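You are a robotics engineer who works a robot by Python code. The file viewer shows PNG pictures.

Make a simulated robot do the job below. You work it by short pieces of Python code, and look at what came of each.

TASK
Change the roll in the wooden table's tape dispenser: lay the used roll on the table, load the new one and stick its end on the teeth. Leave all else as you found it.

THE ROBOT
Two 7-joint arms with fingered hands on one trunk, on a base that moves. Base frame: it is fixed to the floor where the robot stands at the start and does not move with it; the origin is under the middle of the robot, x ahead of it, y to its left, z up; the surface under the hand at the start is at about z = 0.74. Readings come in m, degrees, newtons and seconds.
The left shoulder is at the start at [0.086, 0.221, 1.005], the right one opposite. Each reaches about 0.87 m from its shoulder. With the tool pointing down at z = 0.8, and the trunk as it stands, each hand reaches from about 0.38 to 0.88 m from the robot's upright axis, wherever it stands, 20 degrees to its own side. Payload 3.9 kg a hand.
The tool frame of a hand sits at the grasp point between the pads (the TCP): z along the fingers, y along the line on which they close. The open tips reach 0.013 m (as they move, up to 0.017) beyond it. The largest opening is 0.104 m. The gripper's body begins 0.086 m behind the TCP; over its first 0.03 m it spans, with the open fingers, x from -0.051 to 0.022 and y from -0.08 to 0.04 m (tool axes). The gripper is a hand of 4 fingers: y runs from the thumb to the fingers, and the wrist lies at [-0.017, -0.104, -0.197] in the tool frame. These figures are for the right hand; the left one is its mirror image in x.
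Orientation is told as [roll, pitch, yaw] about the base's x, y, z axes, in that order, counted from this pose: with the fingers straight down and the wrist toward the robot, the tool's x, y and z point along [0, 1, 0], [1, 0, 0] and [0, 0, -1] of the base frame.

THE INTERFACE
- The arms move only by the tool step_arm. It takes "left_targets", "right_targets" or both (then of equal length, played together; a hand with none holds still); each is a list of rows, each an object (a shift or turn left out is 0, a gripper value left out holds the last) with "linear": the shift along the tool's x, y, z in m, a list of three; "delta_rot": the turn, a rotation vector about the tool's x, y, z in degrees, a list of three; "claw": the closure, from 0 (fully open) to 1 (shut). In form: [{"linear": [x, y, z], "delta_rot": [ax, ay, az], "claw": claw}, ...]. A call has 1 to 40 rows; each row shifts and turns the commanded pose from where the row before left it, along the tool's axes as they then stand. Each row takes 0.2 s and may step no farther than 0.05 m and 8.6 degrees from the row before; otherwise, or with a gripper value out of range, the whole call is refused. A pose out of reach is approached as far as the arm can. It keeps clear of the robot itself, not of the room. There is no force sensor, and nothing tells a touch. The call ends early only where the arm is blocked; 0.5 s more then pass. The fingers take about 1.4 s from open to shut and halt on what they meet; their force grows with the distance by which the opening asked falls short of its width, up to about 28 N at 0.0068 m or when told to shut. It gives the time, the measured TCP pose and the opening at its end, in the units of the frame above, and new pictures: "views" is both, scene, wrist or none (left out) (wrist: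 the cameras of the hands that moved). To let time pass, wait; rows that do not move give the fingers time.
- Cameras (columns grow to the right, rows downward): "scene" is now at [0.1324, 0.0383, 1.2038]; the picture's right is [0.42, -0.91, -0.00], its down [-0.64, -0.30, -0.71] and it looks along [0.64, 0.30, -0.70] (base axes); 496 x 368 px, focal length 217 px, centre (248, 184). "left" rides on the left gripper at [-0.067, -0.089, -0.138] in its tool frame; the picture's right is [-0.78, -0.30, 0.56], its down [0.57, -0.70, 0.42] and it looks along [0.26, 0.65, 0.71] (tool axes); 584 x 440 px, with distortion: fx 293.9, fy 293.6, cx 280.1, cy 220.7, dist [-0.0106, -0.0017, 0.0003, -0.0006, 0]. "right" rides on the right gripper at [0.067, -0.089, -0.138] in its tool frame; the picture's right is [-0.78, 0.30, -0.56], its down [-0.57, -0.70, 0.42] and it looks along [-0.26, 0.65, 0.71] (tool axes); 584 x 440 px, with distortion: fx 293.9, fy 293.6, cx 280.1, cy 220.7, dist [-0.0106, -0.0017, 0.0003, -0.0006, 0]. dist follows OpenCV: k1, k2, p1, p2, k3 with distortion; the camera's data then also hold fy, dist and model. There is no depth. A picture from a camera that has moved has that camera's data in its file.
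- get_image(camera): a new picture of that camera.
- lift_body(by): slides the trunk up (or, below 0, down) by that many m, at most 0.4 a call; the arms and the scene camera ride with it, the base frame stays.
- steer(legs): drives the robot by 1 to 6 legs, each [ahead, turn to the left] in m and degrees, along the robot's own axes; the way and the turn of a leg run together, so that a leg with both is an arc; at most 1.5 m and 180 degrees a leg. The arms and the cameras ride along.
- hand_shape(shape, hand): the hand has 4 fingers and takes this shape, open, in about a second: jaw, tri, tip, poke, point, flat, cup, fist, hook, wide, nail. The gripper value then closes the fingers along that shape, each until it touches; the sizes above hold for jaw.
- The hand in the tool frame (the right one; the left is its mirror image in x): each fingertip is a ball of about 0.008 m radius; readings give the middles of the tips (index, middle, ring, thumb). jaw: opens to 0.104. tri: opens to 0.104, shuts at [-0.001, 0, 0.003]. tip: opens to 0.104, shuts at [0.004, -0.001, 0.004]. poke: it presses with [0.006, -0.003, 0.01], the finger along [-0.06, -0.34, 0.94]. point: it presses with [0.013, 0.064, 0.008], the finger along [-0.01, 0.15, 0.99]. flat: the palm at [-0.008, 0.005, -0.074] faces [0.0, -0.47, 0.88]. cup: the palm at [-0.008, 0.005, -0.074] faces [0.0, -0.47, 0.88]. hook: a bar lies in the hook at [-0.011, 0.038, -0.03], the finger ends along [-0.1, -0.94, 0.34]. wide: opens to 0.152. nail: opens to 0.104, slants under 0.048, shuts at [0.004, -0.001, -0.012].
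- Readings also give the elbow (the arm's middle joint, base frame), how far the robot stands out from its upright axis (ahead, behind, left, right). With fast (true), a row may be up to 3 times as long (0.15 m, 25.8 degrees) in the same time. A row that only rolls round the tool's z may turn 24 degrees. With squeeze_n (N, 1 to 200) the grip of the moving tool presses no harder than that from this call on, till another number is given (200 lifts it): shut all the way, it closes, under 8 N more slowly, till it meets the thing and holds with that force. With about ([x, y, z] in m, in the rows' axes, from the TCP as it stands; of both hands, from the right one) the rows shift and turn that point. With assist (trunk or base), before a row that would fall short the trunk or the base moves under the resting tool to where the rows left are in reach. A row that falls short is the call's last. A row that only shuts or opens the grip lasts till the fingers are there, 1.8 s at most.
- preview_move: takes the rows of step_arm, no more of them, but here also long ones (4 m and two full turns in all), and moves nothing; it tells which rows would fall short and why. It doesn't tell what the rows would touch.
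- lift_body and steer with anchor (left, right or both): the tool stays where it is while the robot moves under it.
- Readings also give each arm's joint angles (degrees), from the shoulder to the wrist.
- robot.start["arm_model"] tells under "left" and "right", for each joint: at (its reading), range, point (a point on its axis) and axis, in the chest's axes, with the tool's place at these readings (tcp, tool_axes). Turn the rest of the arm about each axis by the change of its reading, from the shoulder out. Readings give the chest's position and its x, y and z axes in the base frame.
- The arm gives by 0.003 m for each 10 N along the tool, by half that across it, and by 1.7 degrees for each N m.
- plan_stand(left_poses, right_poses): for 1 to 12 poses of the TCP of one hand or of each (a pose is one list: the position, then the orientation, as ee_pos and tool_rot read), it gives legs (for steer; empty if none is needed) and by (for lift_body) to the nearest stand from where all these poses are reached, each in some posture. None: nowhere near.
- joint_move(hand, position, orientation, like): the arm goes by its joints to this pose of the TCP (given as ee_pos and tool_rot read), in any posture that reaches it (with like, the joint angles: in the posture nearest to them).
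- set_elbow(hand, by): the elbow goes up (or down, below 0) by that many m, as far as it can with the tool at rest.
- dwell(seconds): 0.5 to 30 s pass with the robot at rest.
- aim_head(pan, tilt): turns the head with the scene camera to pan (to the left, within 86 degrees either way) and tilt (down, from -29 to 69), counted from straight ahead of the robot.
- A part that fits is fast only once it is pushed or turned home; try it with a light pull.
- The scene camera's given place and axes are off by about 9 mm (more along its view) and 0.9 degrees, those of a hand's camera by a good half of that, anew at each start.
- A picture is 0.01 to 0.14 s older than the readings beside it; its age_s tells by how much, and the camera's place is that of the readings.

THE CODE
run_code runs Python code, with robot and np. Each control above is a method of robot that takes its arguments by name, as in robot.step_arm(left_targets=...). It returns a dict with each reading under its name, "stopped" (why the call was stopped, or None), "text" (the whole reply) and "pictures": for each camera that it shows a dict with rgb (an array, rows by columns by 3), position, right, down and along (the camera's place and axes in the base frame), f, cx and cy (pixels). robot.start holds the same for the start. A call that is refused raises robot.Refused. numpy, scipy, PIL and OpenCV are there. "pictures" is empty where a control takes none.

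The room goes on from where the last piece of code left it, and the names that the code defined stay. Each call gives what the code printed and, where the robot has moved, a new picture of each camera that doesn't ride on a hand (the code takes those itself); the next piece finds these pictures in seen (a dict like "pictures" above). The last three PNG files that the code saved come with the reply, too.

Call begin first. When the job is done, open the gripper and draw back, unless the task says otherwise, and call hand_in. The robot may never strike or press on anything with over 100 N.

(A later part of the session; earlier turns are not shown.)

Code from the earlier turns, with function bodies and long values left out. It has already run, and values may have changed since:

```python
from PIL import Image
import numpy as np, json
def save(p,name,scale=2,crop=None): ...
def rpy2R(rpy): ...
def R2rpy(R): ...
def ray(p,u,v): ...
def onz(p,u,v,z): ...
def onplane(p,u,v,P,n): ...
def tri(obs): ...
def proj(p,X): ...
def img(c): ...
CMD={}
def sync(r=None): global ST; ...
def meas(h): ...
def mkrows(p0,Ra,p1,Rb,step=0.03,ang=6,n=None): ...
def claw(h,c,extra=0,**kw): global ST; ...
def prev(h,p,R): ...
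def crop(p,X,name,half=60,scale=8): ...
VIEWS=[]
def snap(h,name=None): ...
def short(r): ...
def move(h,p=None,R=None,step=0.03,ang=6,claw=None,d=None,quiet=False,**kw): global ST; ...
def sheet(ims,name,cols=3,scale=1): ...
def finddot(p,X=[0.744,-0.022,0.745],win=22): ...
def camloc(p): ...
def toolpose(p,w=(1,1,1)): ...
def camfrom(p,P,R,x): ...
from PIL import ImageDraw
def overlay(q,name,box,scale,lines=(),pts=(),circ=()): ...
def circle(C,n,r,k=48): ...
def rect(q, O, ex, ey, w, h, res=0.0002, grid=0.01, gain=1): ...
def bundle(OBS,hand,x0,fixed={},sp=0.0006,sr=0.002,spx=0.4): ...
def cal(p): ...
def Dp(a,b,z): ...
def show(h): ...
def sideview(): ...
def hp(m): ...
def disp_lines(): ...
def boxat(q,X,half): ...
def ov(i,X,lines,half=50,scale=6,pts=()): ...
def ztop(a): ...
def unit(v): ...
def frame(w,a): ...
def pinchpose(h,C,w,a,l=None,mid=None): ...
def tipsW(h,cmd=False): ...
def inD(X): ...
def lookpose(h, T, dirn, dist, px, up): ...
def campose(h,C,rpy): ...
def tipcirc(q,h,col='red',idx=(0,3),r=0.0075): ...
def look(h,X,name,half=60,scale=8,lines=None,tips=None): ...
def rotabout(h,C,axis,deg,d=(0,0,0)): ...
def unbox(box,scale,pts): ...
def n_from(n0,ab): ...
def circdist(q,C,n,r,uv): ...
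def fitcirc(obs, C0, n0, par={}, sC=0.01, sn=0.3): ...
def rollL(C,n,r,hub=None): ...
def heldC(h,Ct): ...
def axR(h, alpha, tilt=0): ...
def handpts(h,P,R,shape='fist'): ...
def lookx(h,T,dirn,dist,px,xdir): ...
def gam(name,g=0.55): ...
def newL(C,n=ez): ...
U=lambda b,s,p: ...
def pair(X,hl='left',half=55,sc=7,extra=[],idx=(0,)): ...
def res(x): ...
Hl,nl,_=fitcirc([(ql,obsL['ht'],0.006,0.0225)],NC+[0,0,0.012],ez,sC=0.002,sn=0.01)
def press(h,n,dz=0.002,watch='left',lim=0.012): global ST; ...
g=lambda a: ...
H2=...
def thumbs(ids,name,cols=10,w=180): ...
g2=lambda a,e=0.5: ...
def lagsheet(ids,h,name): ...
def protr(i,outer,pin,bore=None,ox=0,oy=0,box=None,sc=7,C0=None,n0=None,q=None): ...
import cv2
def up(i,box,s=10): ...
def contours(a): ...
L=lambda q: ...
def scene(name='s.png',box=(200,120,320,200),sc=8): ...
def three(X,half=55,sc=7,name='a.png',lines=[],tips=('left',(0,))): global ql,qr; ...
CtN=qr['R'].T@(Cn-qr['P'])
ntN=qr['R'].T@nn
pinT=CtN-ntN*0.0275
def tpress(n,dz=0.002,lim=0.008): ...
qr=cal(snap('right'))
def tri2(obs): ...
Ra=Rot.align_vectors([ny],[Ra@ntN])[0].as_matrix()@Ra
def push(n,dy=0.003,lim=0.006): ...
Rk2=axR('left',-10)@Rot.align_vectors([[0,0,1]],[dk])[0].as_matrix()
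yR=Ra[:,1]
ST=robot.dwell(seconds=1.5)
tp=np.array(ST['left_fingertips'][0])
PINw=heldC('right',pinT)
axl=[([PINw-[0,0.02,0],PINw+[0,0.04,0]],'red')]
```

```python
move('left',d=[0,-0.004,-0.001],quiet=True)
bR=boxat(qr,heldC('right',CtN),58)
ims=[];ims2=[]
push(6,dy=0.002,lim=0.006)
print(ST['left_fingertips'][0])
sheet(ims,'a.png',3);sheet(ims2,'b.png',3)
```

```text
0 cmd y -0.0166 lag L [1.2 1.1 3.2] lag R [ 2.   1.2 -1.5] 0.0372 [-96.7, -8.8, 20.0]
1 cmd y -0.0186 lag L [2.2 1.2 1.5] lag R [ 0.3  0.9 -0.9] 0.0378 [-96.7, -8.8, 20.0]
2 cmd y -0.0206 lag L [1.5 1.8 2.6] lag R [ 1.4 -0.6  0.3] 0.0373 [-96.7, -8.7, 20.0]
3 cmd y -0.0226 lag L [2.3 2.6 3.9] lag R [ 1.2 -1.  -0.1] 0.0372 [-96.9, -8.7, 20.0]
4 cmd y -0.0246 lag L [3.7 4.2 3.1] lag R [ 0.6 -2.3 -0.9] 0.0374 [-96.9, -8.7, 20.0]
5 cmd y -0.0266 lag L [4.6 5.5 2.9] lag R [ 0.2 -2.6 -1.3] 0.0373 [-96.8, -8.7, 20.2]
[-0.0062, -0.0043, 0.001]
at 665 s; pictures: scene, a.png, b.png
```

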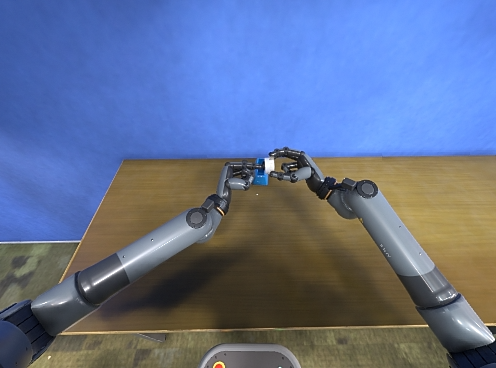

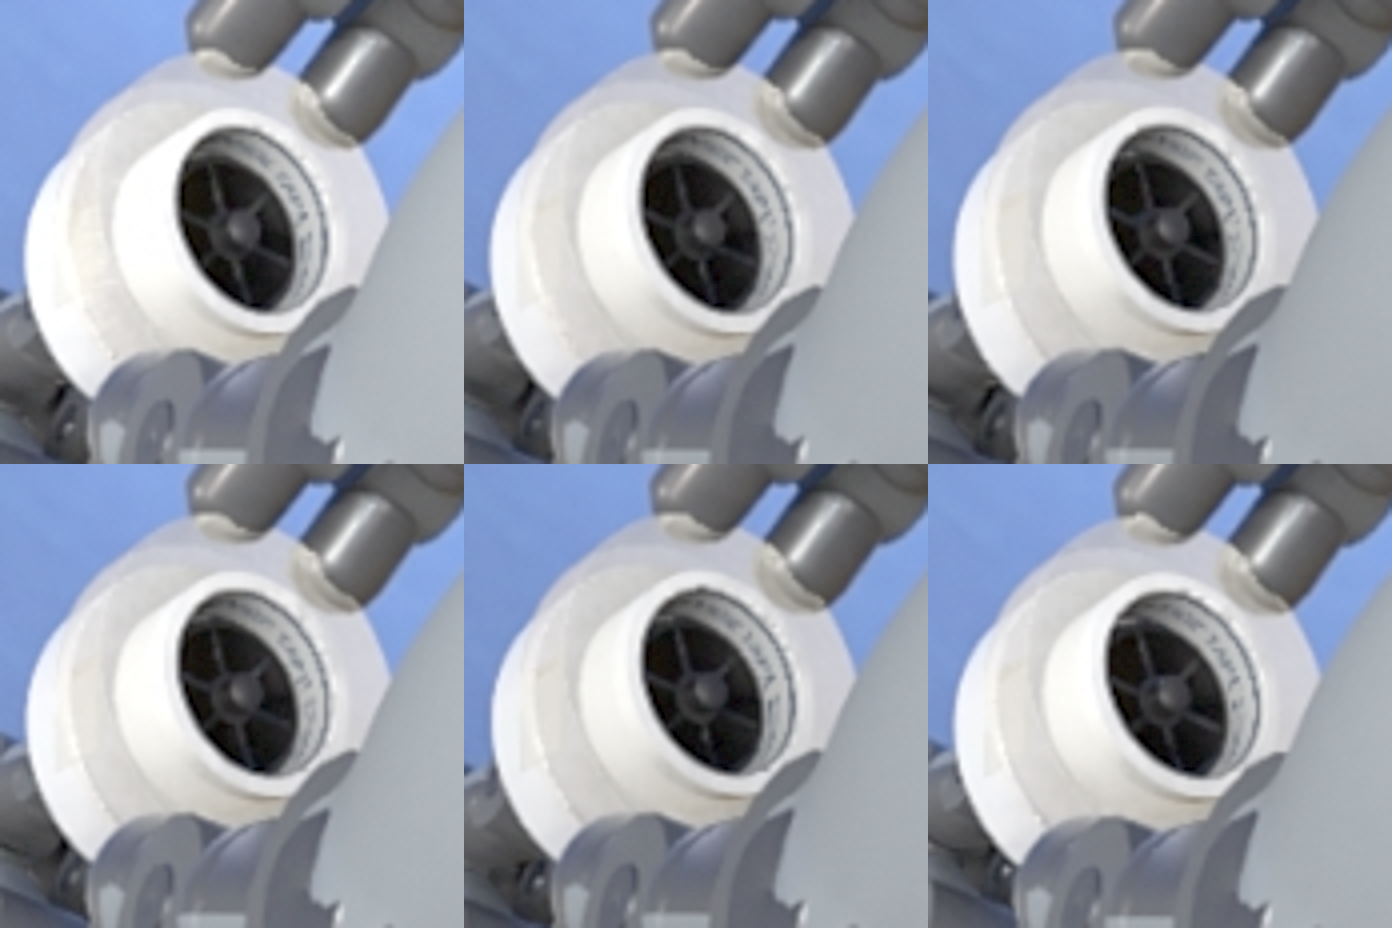

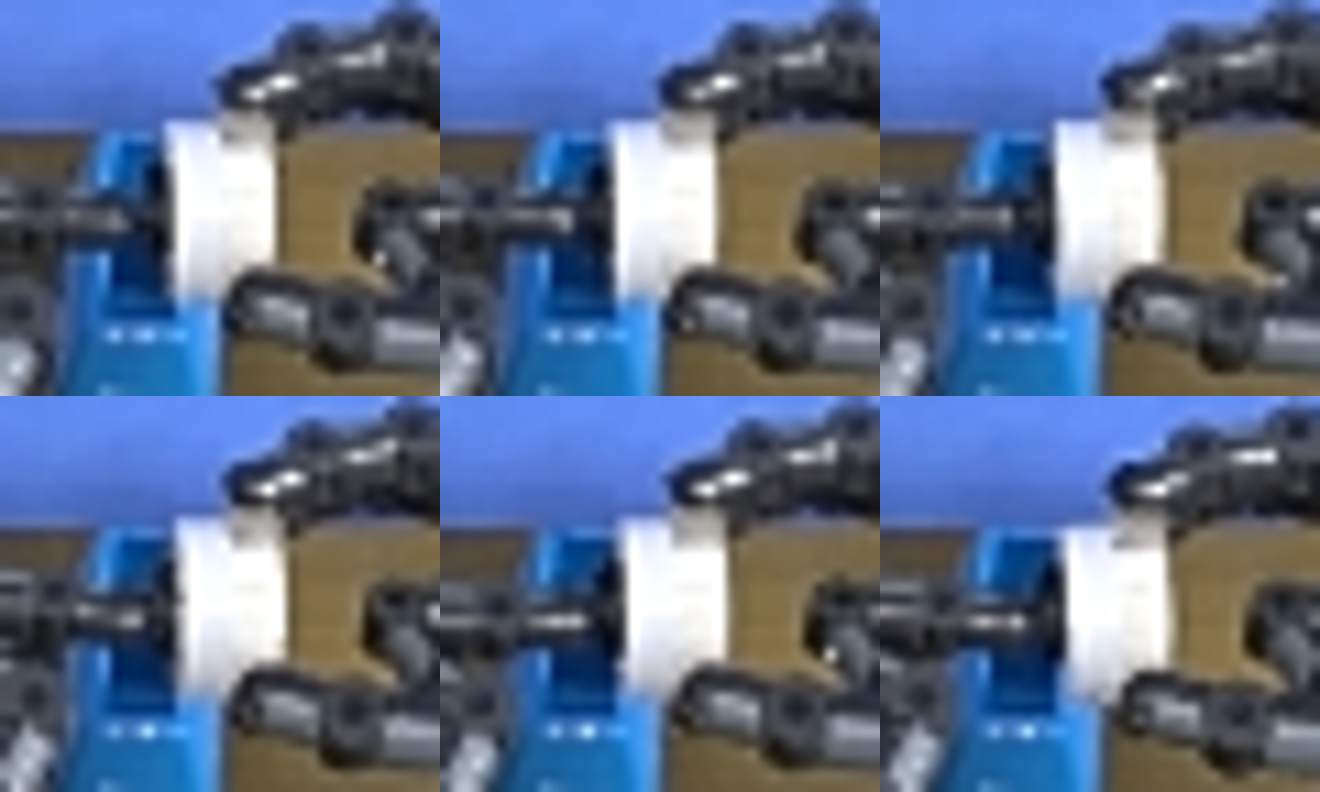

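```python
move('left',d=yR*0.0012,quiet=True)
ims=[];ims2=[]
push(5,dy=0.002,lim=0.0075)
print(ST['left_fingertips'][0])
sheet(ims,'a.png',3);sheet(ims2,'b.png',3)
three(PINw+[0,-0.005,0],half=60,sc=7,name='c.png')
```

```text
0 cmd y -0.0286 lag L [2.2 5.5 2.6] lag R [ 2.8 -3.1 -0.4] 0.0383 [-96.8, -8.7, 20.2]
1 cmd y -0.0306 lag L [4.  5.  3.2] lag R [ 1.4 -3.4  0.5] 0.0383 [-96.8, -8.7, 20.3]
2 cmd y -0.0326 lag L [2.3 7.2 2.4] lag R [ 1.5 -3.9  0.5] 0.038 [-96.8, -8.7, 20.3]
3 cmd y -0.0346 lag L [4.8 7.6 3.5] lag R [ 1.1 -4.4 -0.8] 0.038 [-96.8, -8.7, 20.4]
4 cmd y -0.0366 lag L [4.2 8.7 2.9] lag R [-0.6 -4.3 -0.7] 0.0376 [-97.0, -8.8, 20.4]
[-0.0057, -0.0071, -0.0001]
at 671 s; pictures: scene, a.png, b.png, c.png
```

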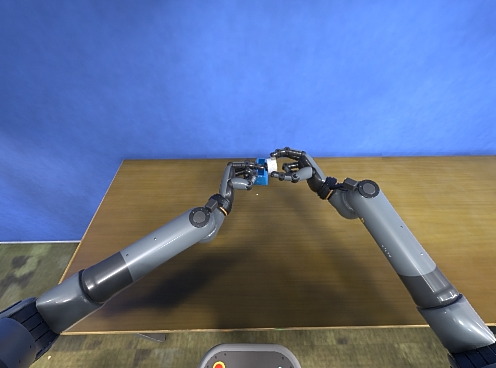

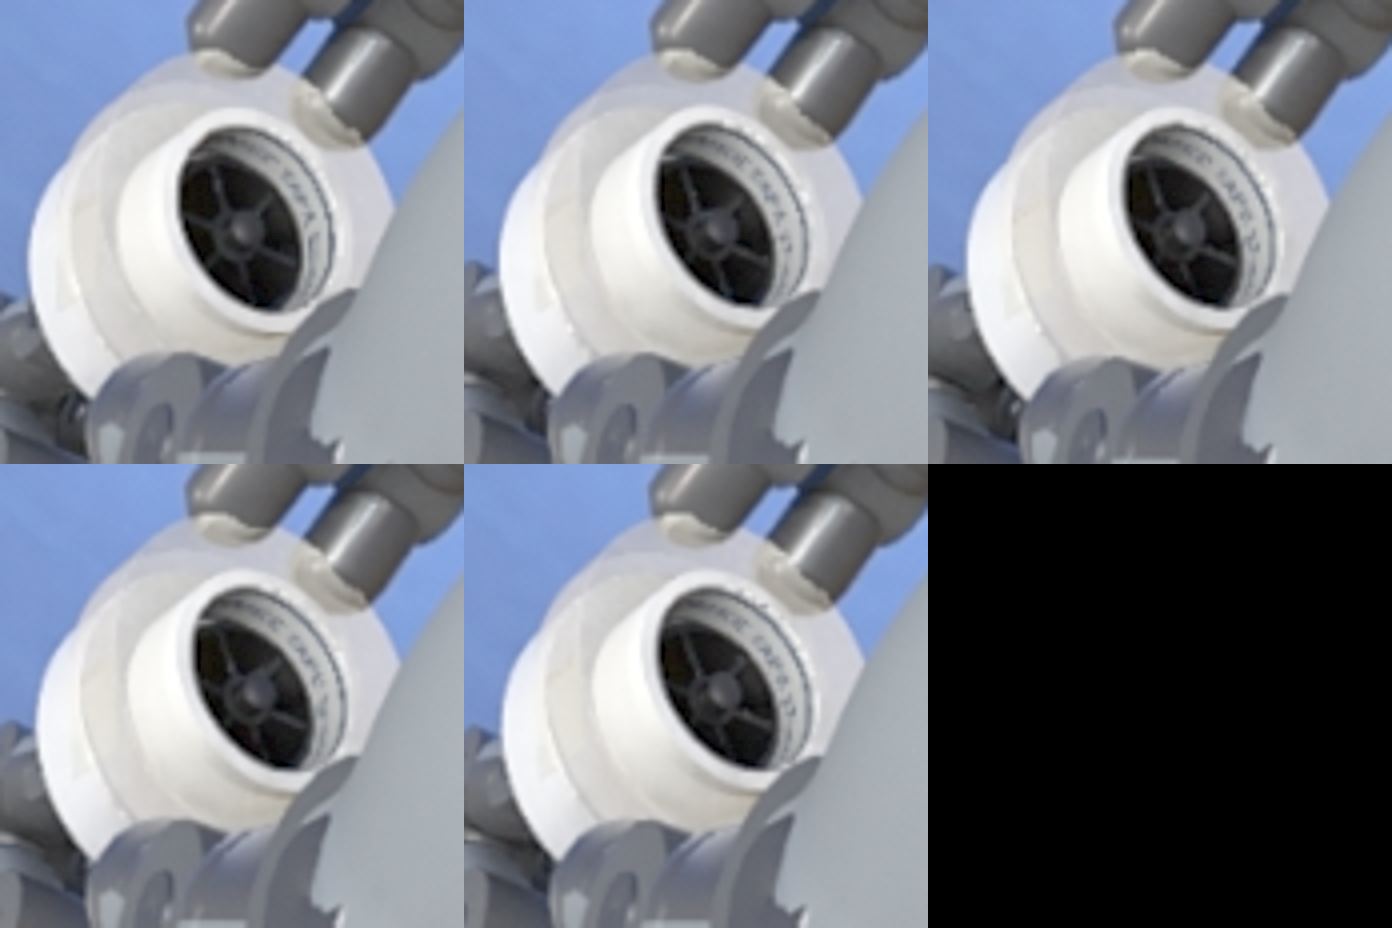

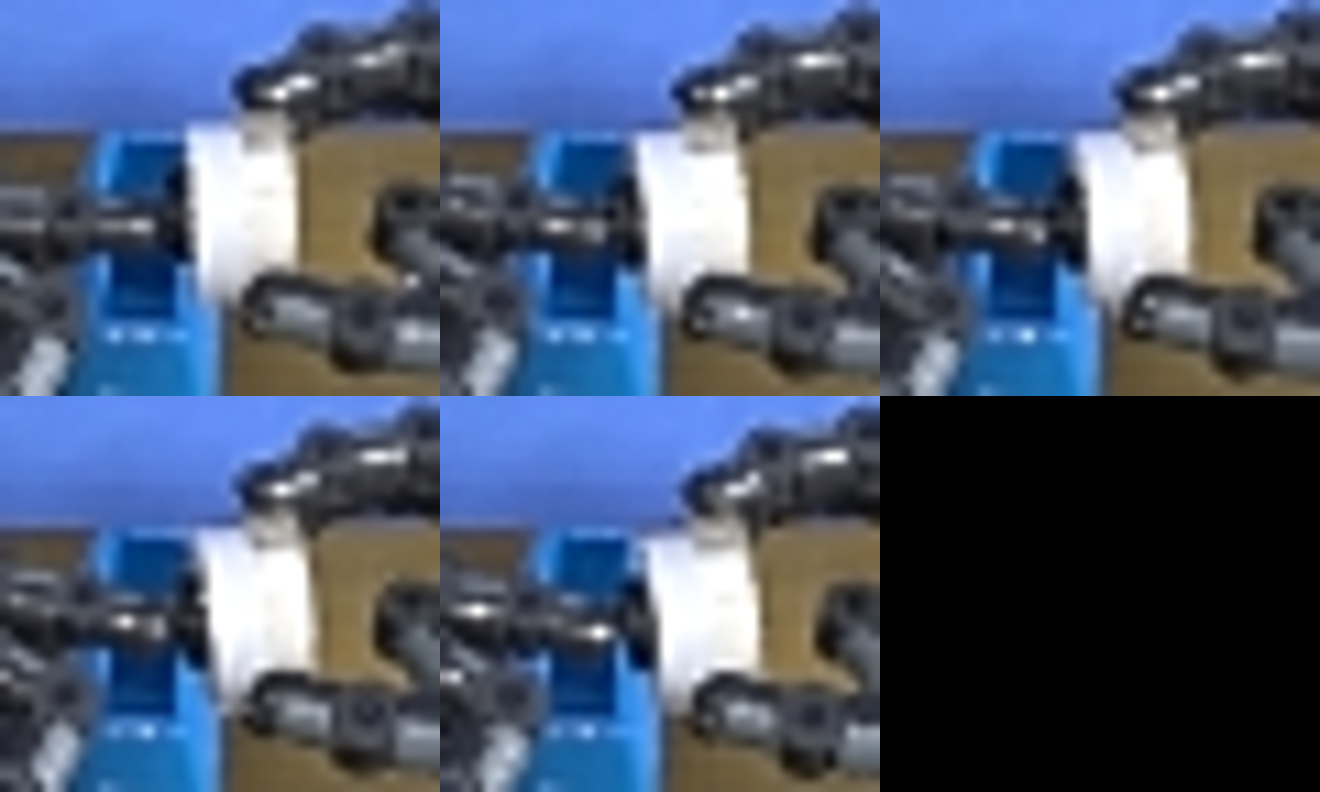

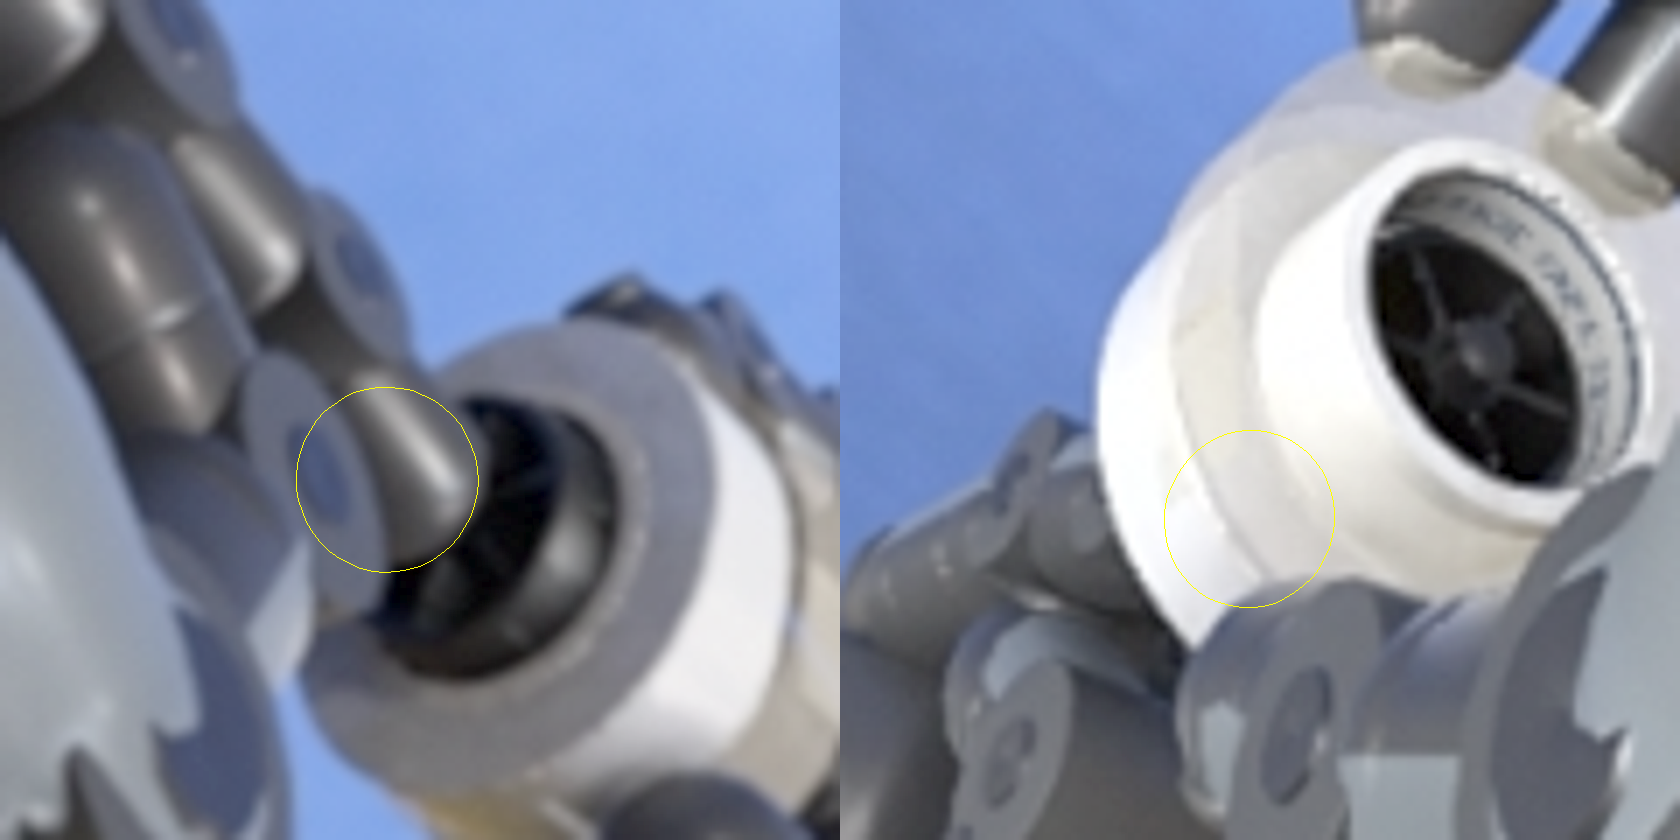

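```python
move('left',d=[0,0.02,0],step=0.005,quiet=True)
move('left',d=[0,0.04,0],step=0.015,quiet=True)
ims=[]
for i in (91,93,95,97,99,101,103,105,107):
    q=cal(VIEWS[i]);v=VIEWS[i-1];X=v['meas'][0]+np.array([0,0,-0.002])
    im=Image.fromarray(g2(np.array(overlay(q,None,boxat(q,X,38),7)),0.55));ImageDraw.Draw(im).text((3,3),f"{i} z {v['cmd'][0][2]:.4f} lag {(v['meas'][0][2]-v['cmd'][0][2])*1000:.1f}",fill='red',font_size=22);ims.append(np.array(im))
sheet(ims,'a.png',3)
qr=cal(snap('right'));X=qr['P']+qr['R']@CtN;br=boxat(qr,X,60)
Image.fromarray(g2(np.array(overlay(qr,None,br,8,lines=newL(X,qr['R']@ntN))),0.8)).save('b.png');print(ST['right_fingertips'])
```

```text
[[0.0095, 0.0266, 0.0035], [-0.011, 0.0294, 0.0034], [-0.0301, -0.0041, -0.0638], [-0.0001, -0.0292, 0.0028]]
at 674 s; pictures: scene, a.png, b.png
```

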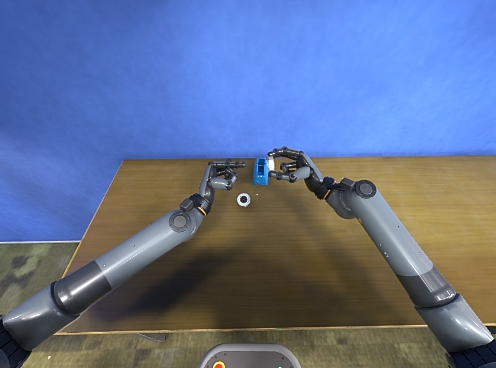

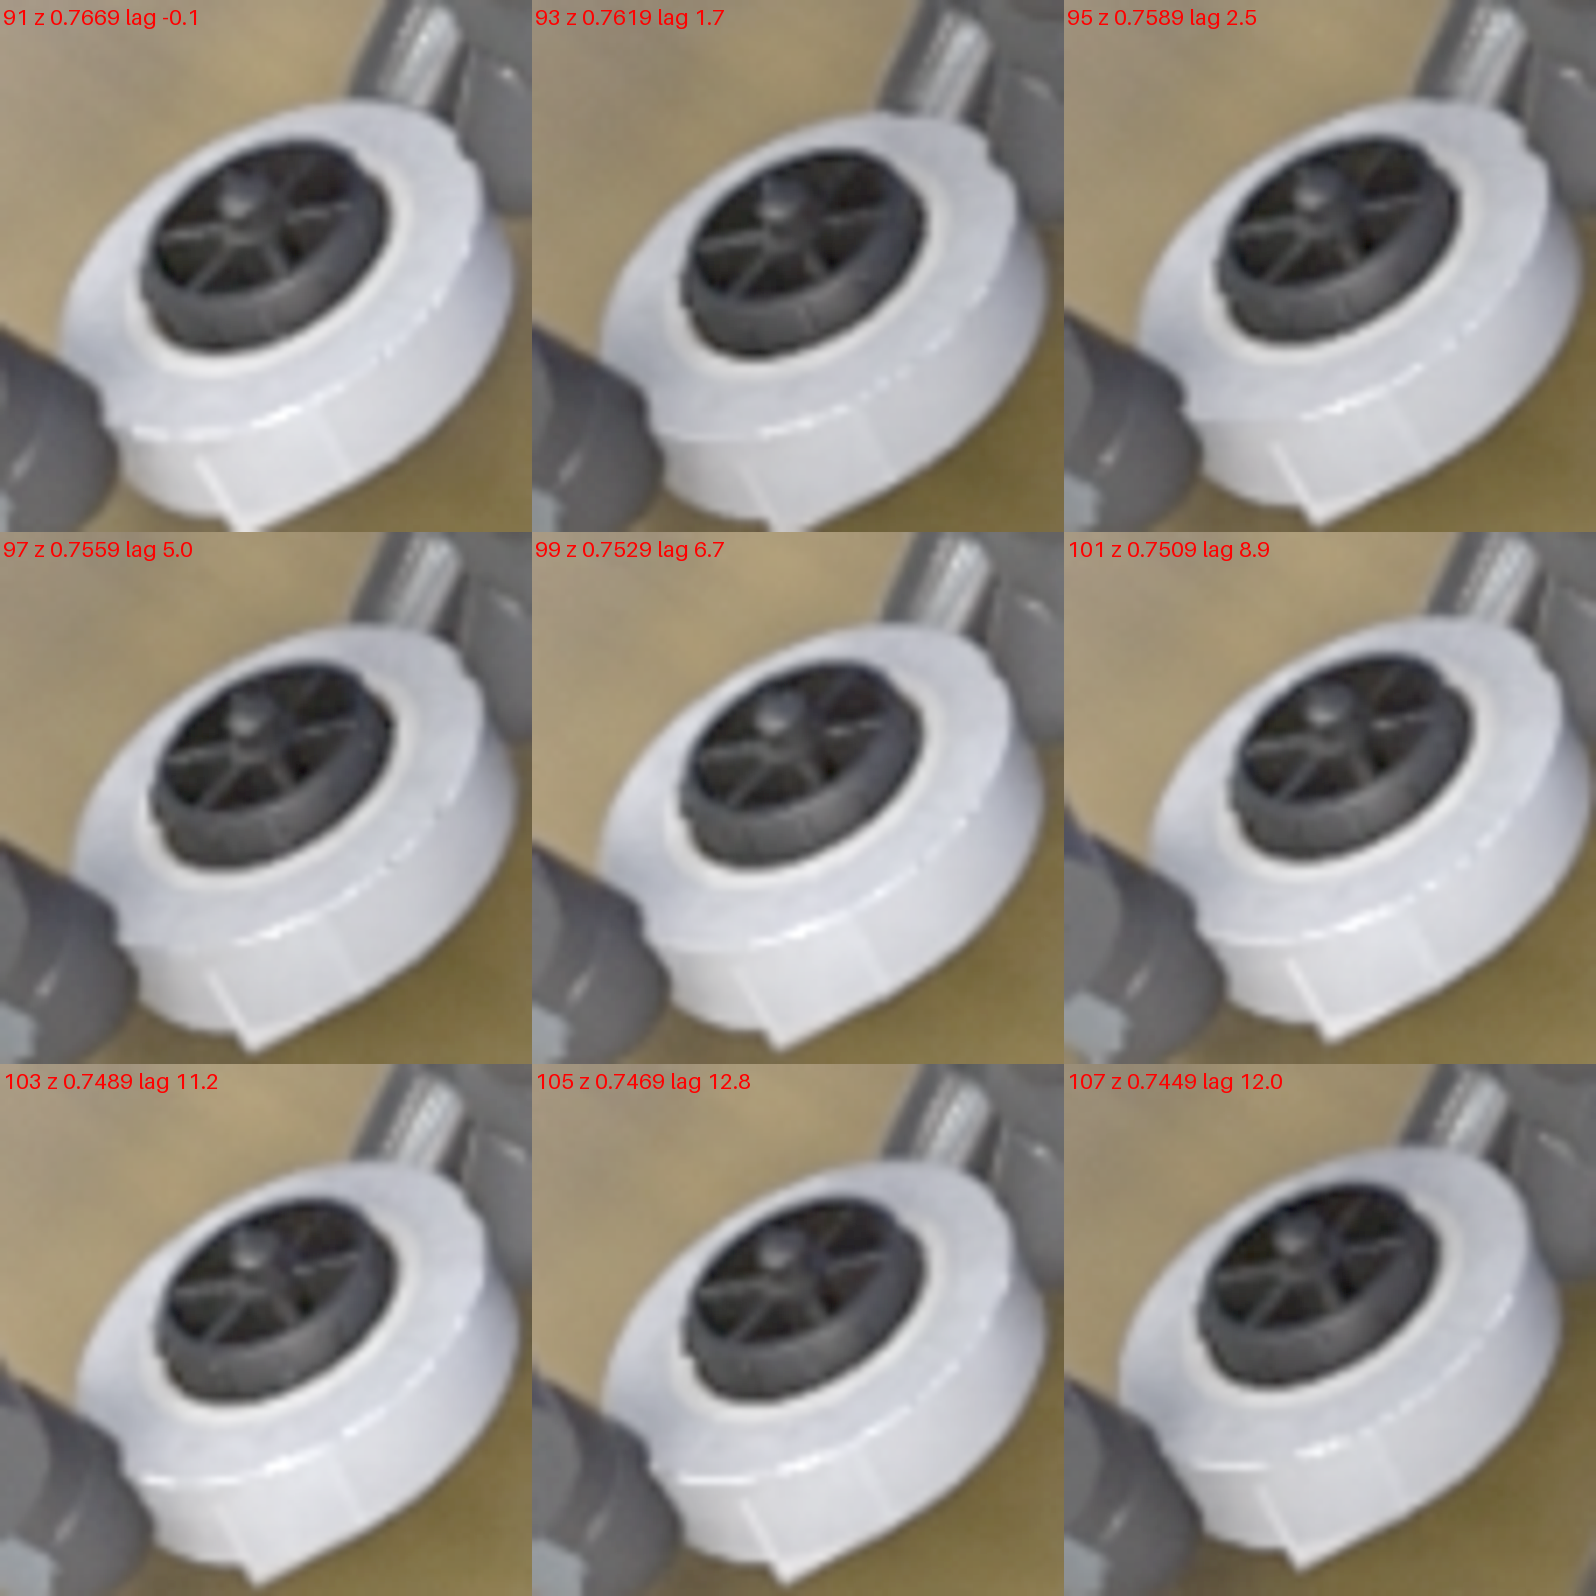

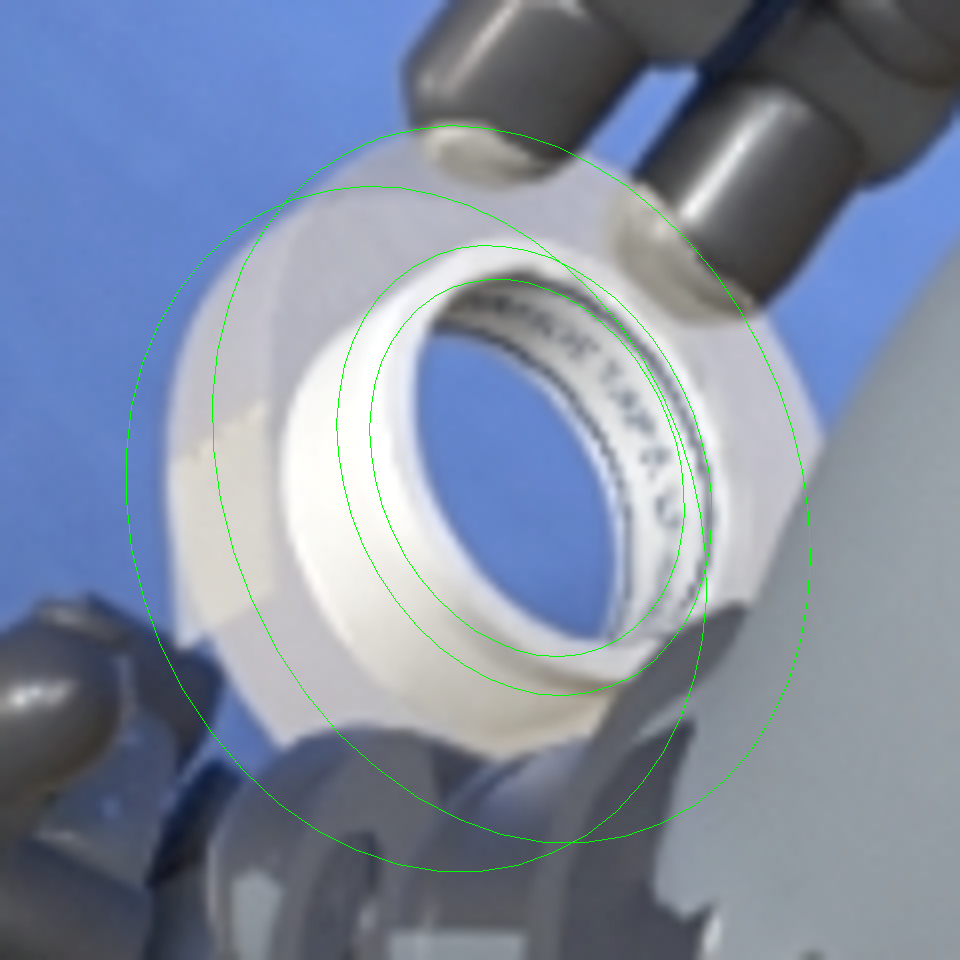

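```python
pp=scene(box=(220,150,290,220),sc=13)
UW=onz(pp,244,200,0.753);print(UW)
ST=robot.hand_shape(shape='tri',hand='left')
claw('left',0.42,extra=0,squeeze_n=8)
move('right',d=[-0.02,-0.10,0],step=0.02,quiet=True)
move('left',[UW[0],UW[1]+0.03,0.88],[0,0,-20],step=0.02,ang=6)
ql=look('left',UW,'l.png',half=55,scale=9)
save(VIEWS[-1],'b.png',2)
```

```text
[0.6899 0.0119 0.753 ]
left gap 0.0618 tips [[-0.0106, 0.0378, 0.0039], [0.0114, 0.0384, 0.0035], [0.0305, -0.0065, -0.0533], [0.0002, -0.0389, 0.003]] None
STOPPED None [('left hand out of reach, approached as far as the arm can', 'row 14 (row 14: joint 3, 5 at its end (1 is at the shoulder); short by 0.003 m and 6.0 degrees)')]
left pos [0.6943 0.0391 0.8931] rpy [-22.4  -8.1 -13.8] gap 0.0617 err mm [0. 0. 0.] deg 0.0 q [131.7, 33.4, -146.8, 116.8, 163.3, 24.8, 14.8] elbow [0.4416, 0.2259, 1.3608] chest z 1.1476 
Traceback (most recent call last):
  File "code150", line 6, in <module>
    move('left',[UW[0],UW[1]+0.03,0.88],[0,0,-20],step=0.02,ang=6)
    ~~~~^^^^^^^^^^^^^^^^^^^^^^^^^^^^^^^^^^^^^^^^^^^^^^^^^^^^^^^^^^
  File "code8", line 15, in move
    raise RuntimeError('move cut short')
RuntimeError: move cut short
at 681 s; pictures: scene, s.png
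```

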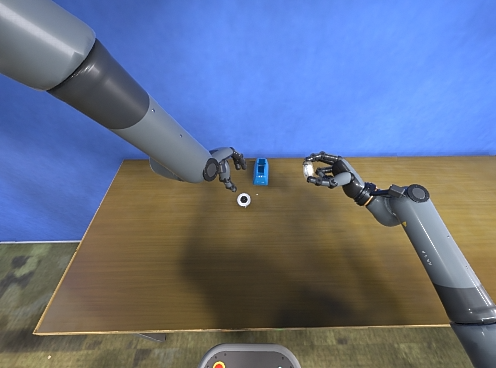

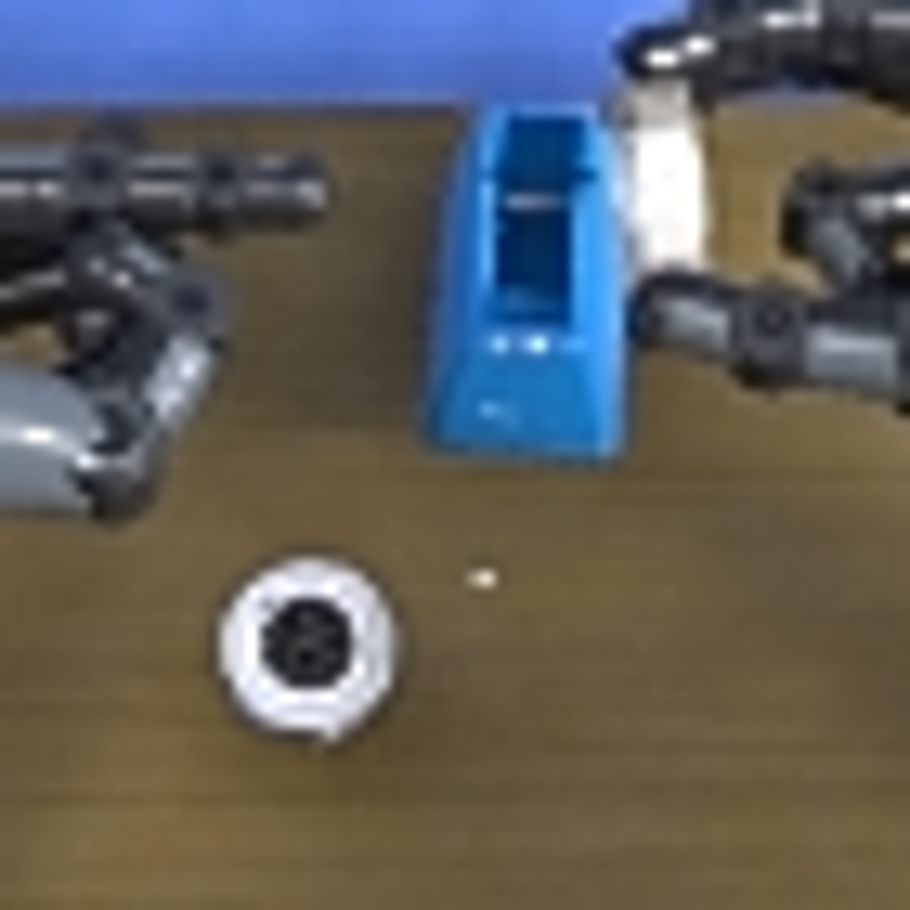

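```python
try:
    ST=robot.joint_move(hand='left',position=[0.64,0.16,0.95],orientation=[0,0,-30],like=[41,37,-65,107,33,-56,33])
    print(ST['stopped'])
    CMD['left']=(np.array([0.64,0.16,0.95]),rpy2R([0,0,-30]));show('left');show('right')
except robot.Refused as e: print(e)
```

```text
None
left pos [0.6406 0.1608 0.9495] rpy [ -0.1  -0.2 -30.3] gap 0.0617 err mm [ 0.6  0.8 -0.5] deg 0.37 q [27.2, 68.1, -27.7, 134.7, 57.6, -70.1, 32.2] elbow [0.3173, 0.4773, 1.063] chest z 1.148 
right pos [ 0.6797 -0.1571  0.9397] rpy [ 90.4 -10.1  -0.6] gap 0.0378 err mm [ 1.7  2.9 -0.5] deg 0.54 q [-0.1, 36.2, -0.9, 106.1, 123.1, -42.4, 3.5] elbow [0.2299, -0.3935, 0.9134] chest z 1.148
at 685 s; pictures: scene
```

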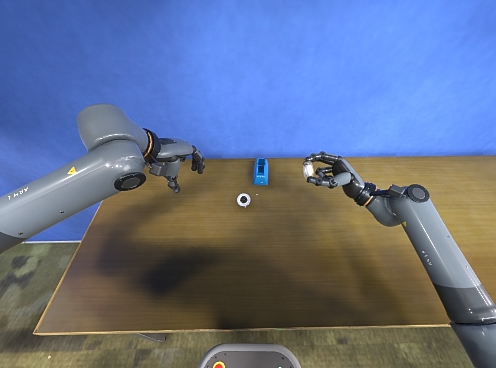

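```python
ims=[]
for pan,tilt in((80,30),(35,35),(-35,35),(-80,30)):
    r=robot.aim_head(pan=pan,tilt=tilt);ims.append(r['pictures']['scene']['rgb'])
ST=robot.aim_head(pan=0,tilt=50)
sheet(ims,'a.png',2,1.8)
```

```text
at 694 s; pictures: scene, a.png
```

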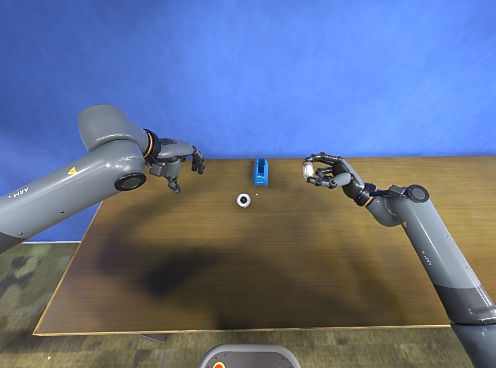

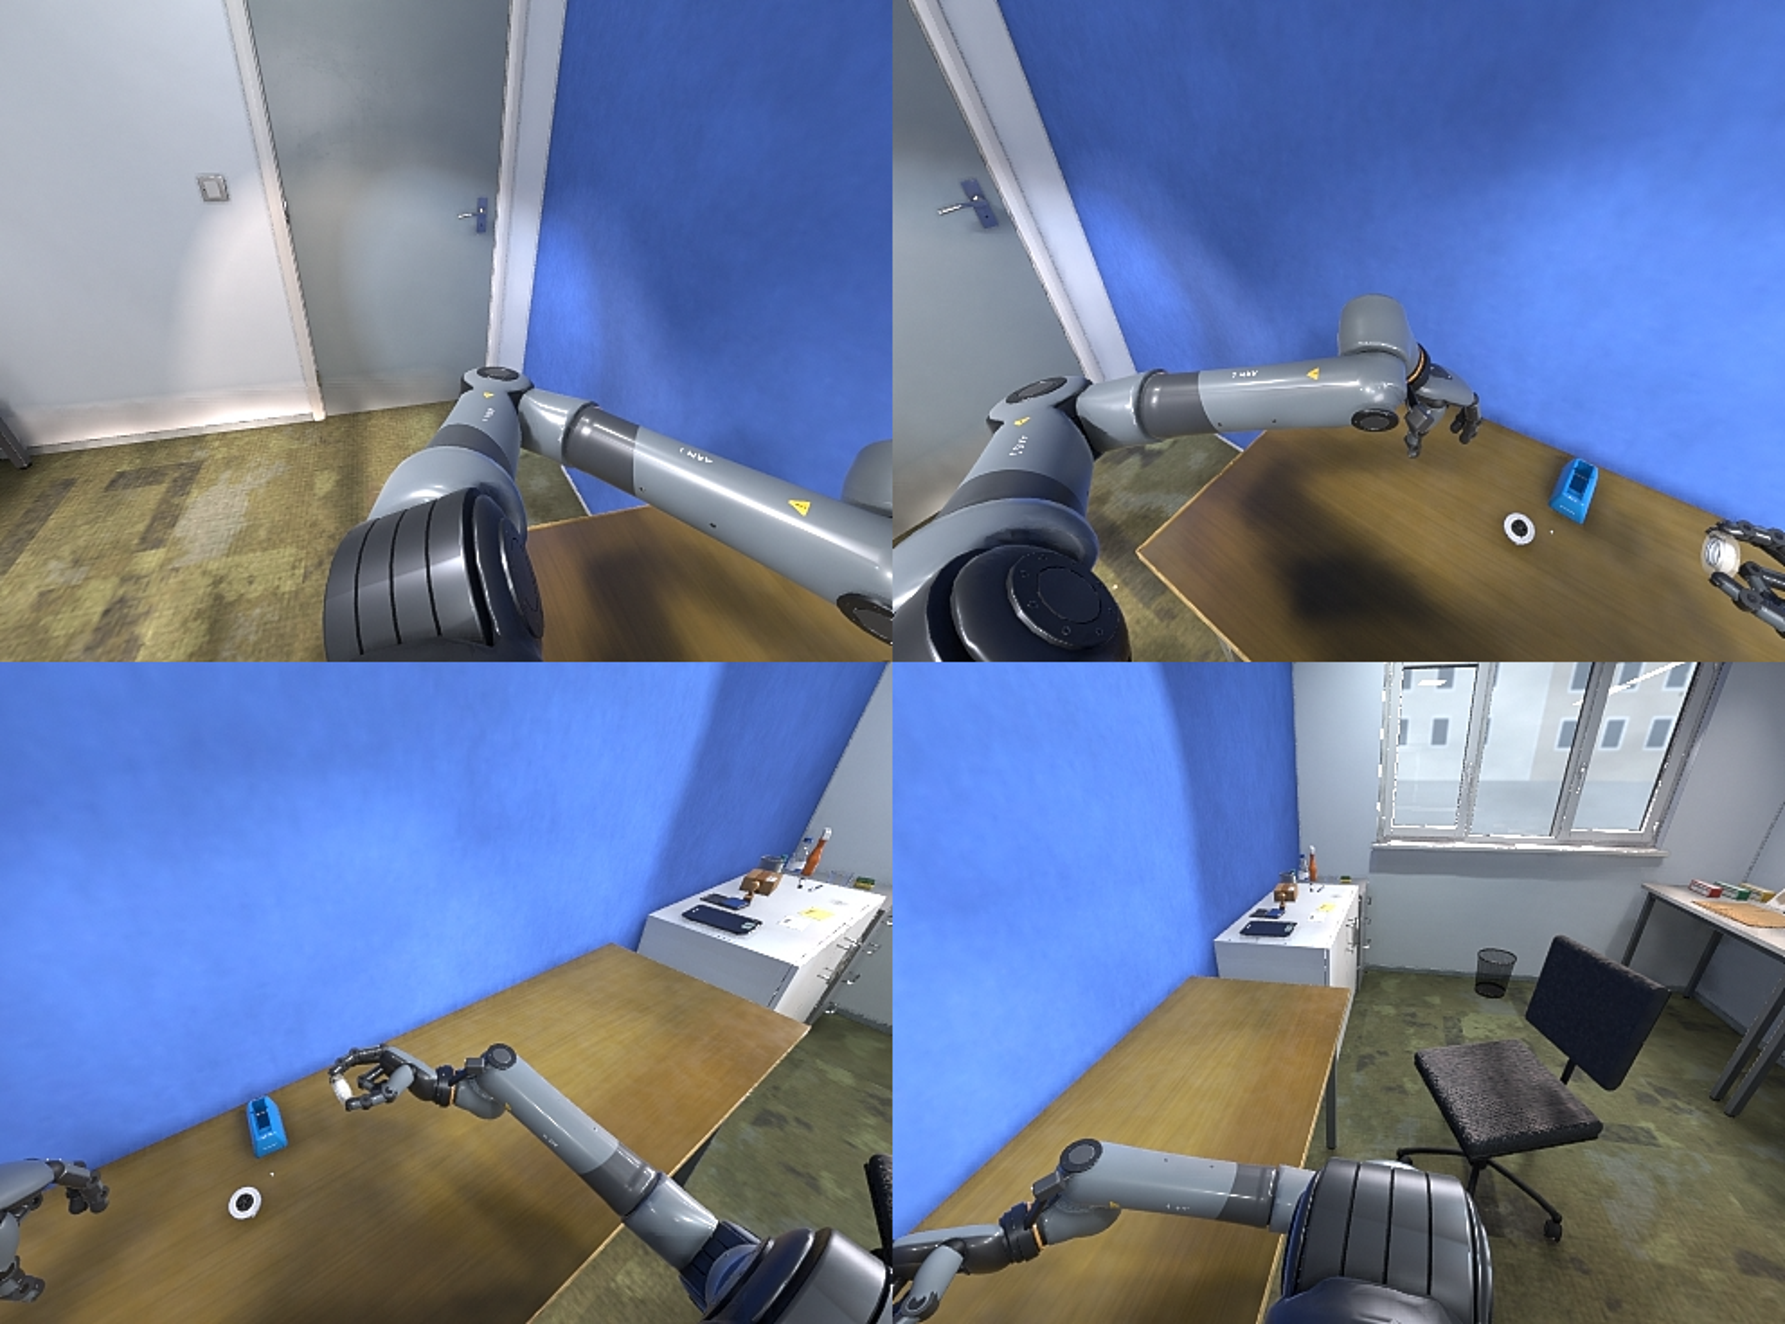

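```python
from scipy.ndimage import map_coordinates, gaussian_filter1d
def hubmask(i,c0,half=32,s=8):
    a=VIEWS[i]['rgb'].astype(np.float32).mean(2);u,v=int(c0[0]),int(c0[1])
    return cv2.resize(a[v-half:v+half,u-half:u+half],None,fx=s,fy=s,interpolation=cv2.INTER_CUBIC),(u-half,v-half)
def edges(i,C,angs):
    # radial profiles from the dark blob's middle; edge = steepest rise
    a=VIEWS[i]['rgb'].astype(np.float32).mean(2);out=[]
    for t in np.radians(angs):
        r=np.arange(6,30,0.05);p=map_coordinates(a,[C[1]+r*np.sin(t),C[0]+r*np.cos(t)],order=3)
        d=gaussian_filter1d(p,8,order=1);k=d.argmax();out.append(r[k])
    return np.array(out)
def series(ids,X,angs,name):
    ims=[];ref=None
    for i in ids:
        q=cal(VIEWS[i]);c=proj(q,X(i) if callable(X) else X)[0]
        r=edges(i,c,angs);P=c+r[:,None]*np.c_[np.cos(np.radians(angs)),np.sin(np.radians(angs))]
        bx=(int(c[0])-34,int(c[1])-34,int(c[0])+34,int(c[1])+34)
        im=Image.fromarray(g2(np.array(overlay(q,None,bx,6)),0.6));d=ImageDraw.Draw(im)
        for k,p in enumerate(P):
            u,v=(p+0.5-np.array(bx[:2]))*6;d.ellipse([u-1.5,v-1.5,u+1.5,v+1.5],fill='red')
        d.text((3,3),str(i),fill='red',font_size=20);ims.append(np.array(im));EP[i]=(P,q)
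    sheet(ims,name,4)
EP={};angs=np.arange(0,360,10)
series([91,95,97,99,101,103,105,107],lambda i:VIEWS[i-1]['meas'][0]+np.array([0,0,0.002]),angs,'a.png')
series([165,167,169,171,173,175,177,181],np.array([0.617,-0.052,0.768]),angs,'b.png')
series([222,223,224,225,226,227,228,238],lambda i:(Hl if i<229 else H2)+[0,0,0.008],angs,'c.png')
```

```text
at 694 s; pictures: a.png, b.png, c.png
```

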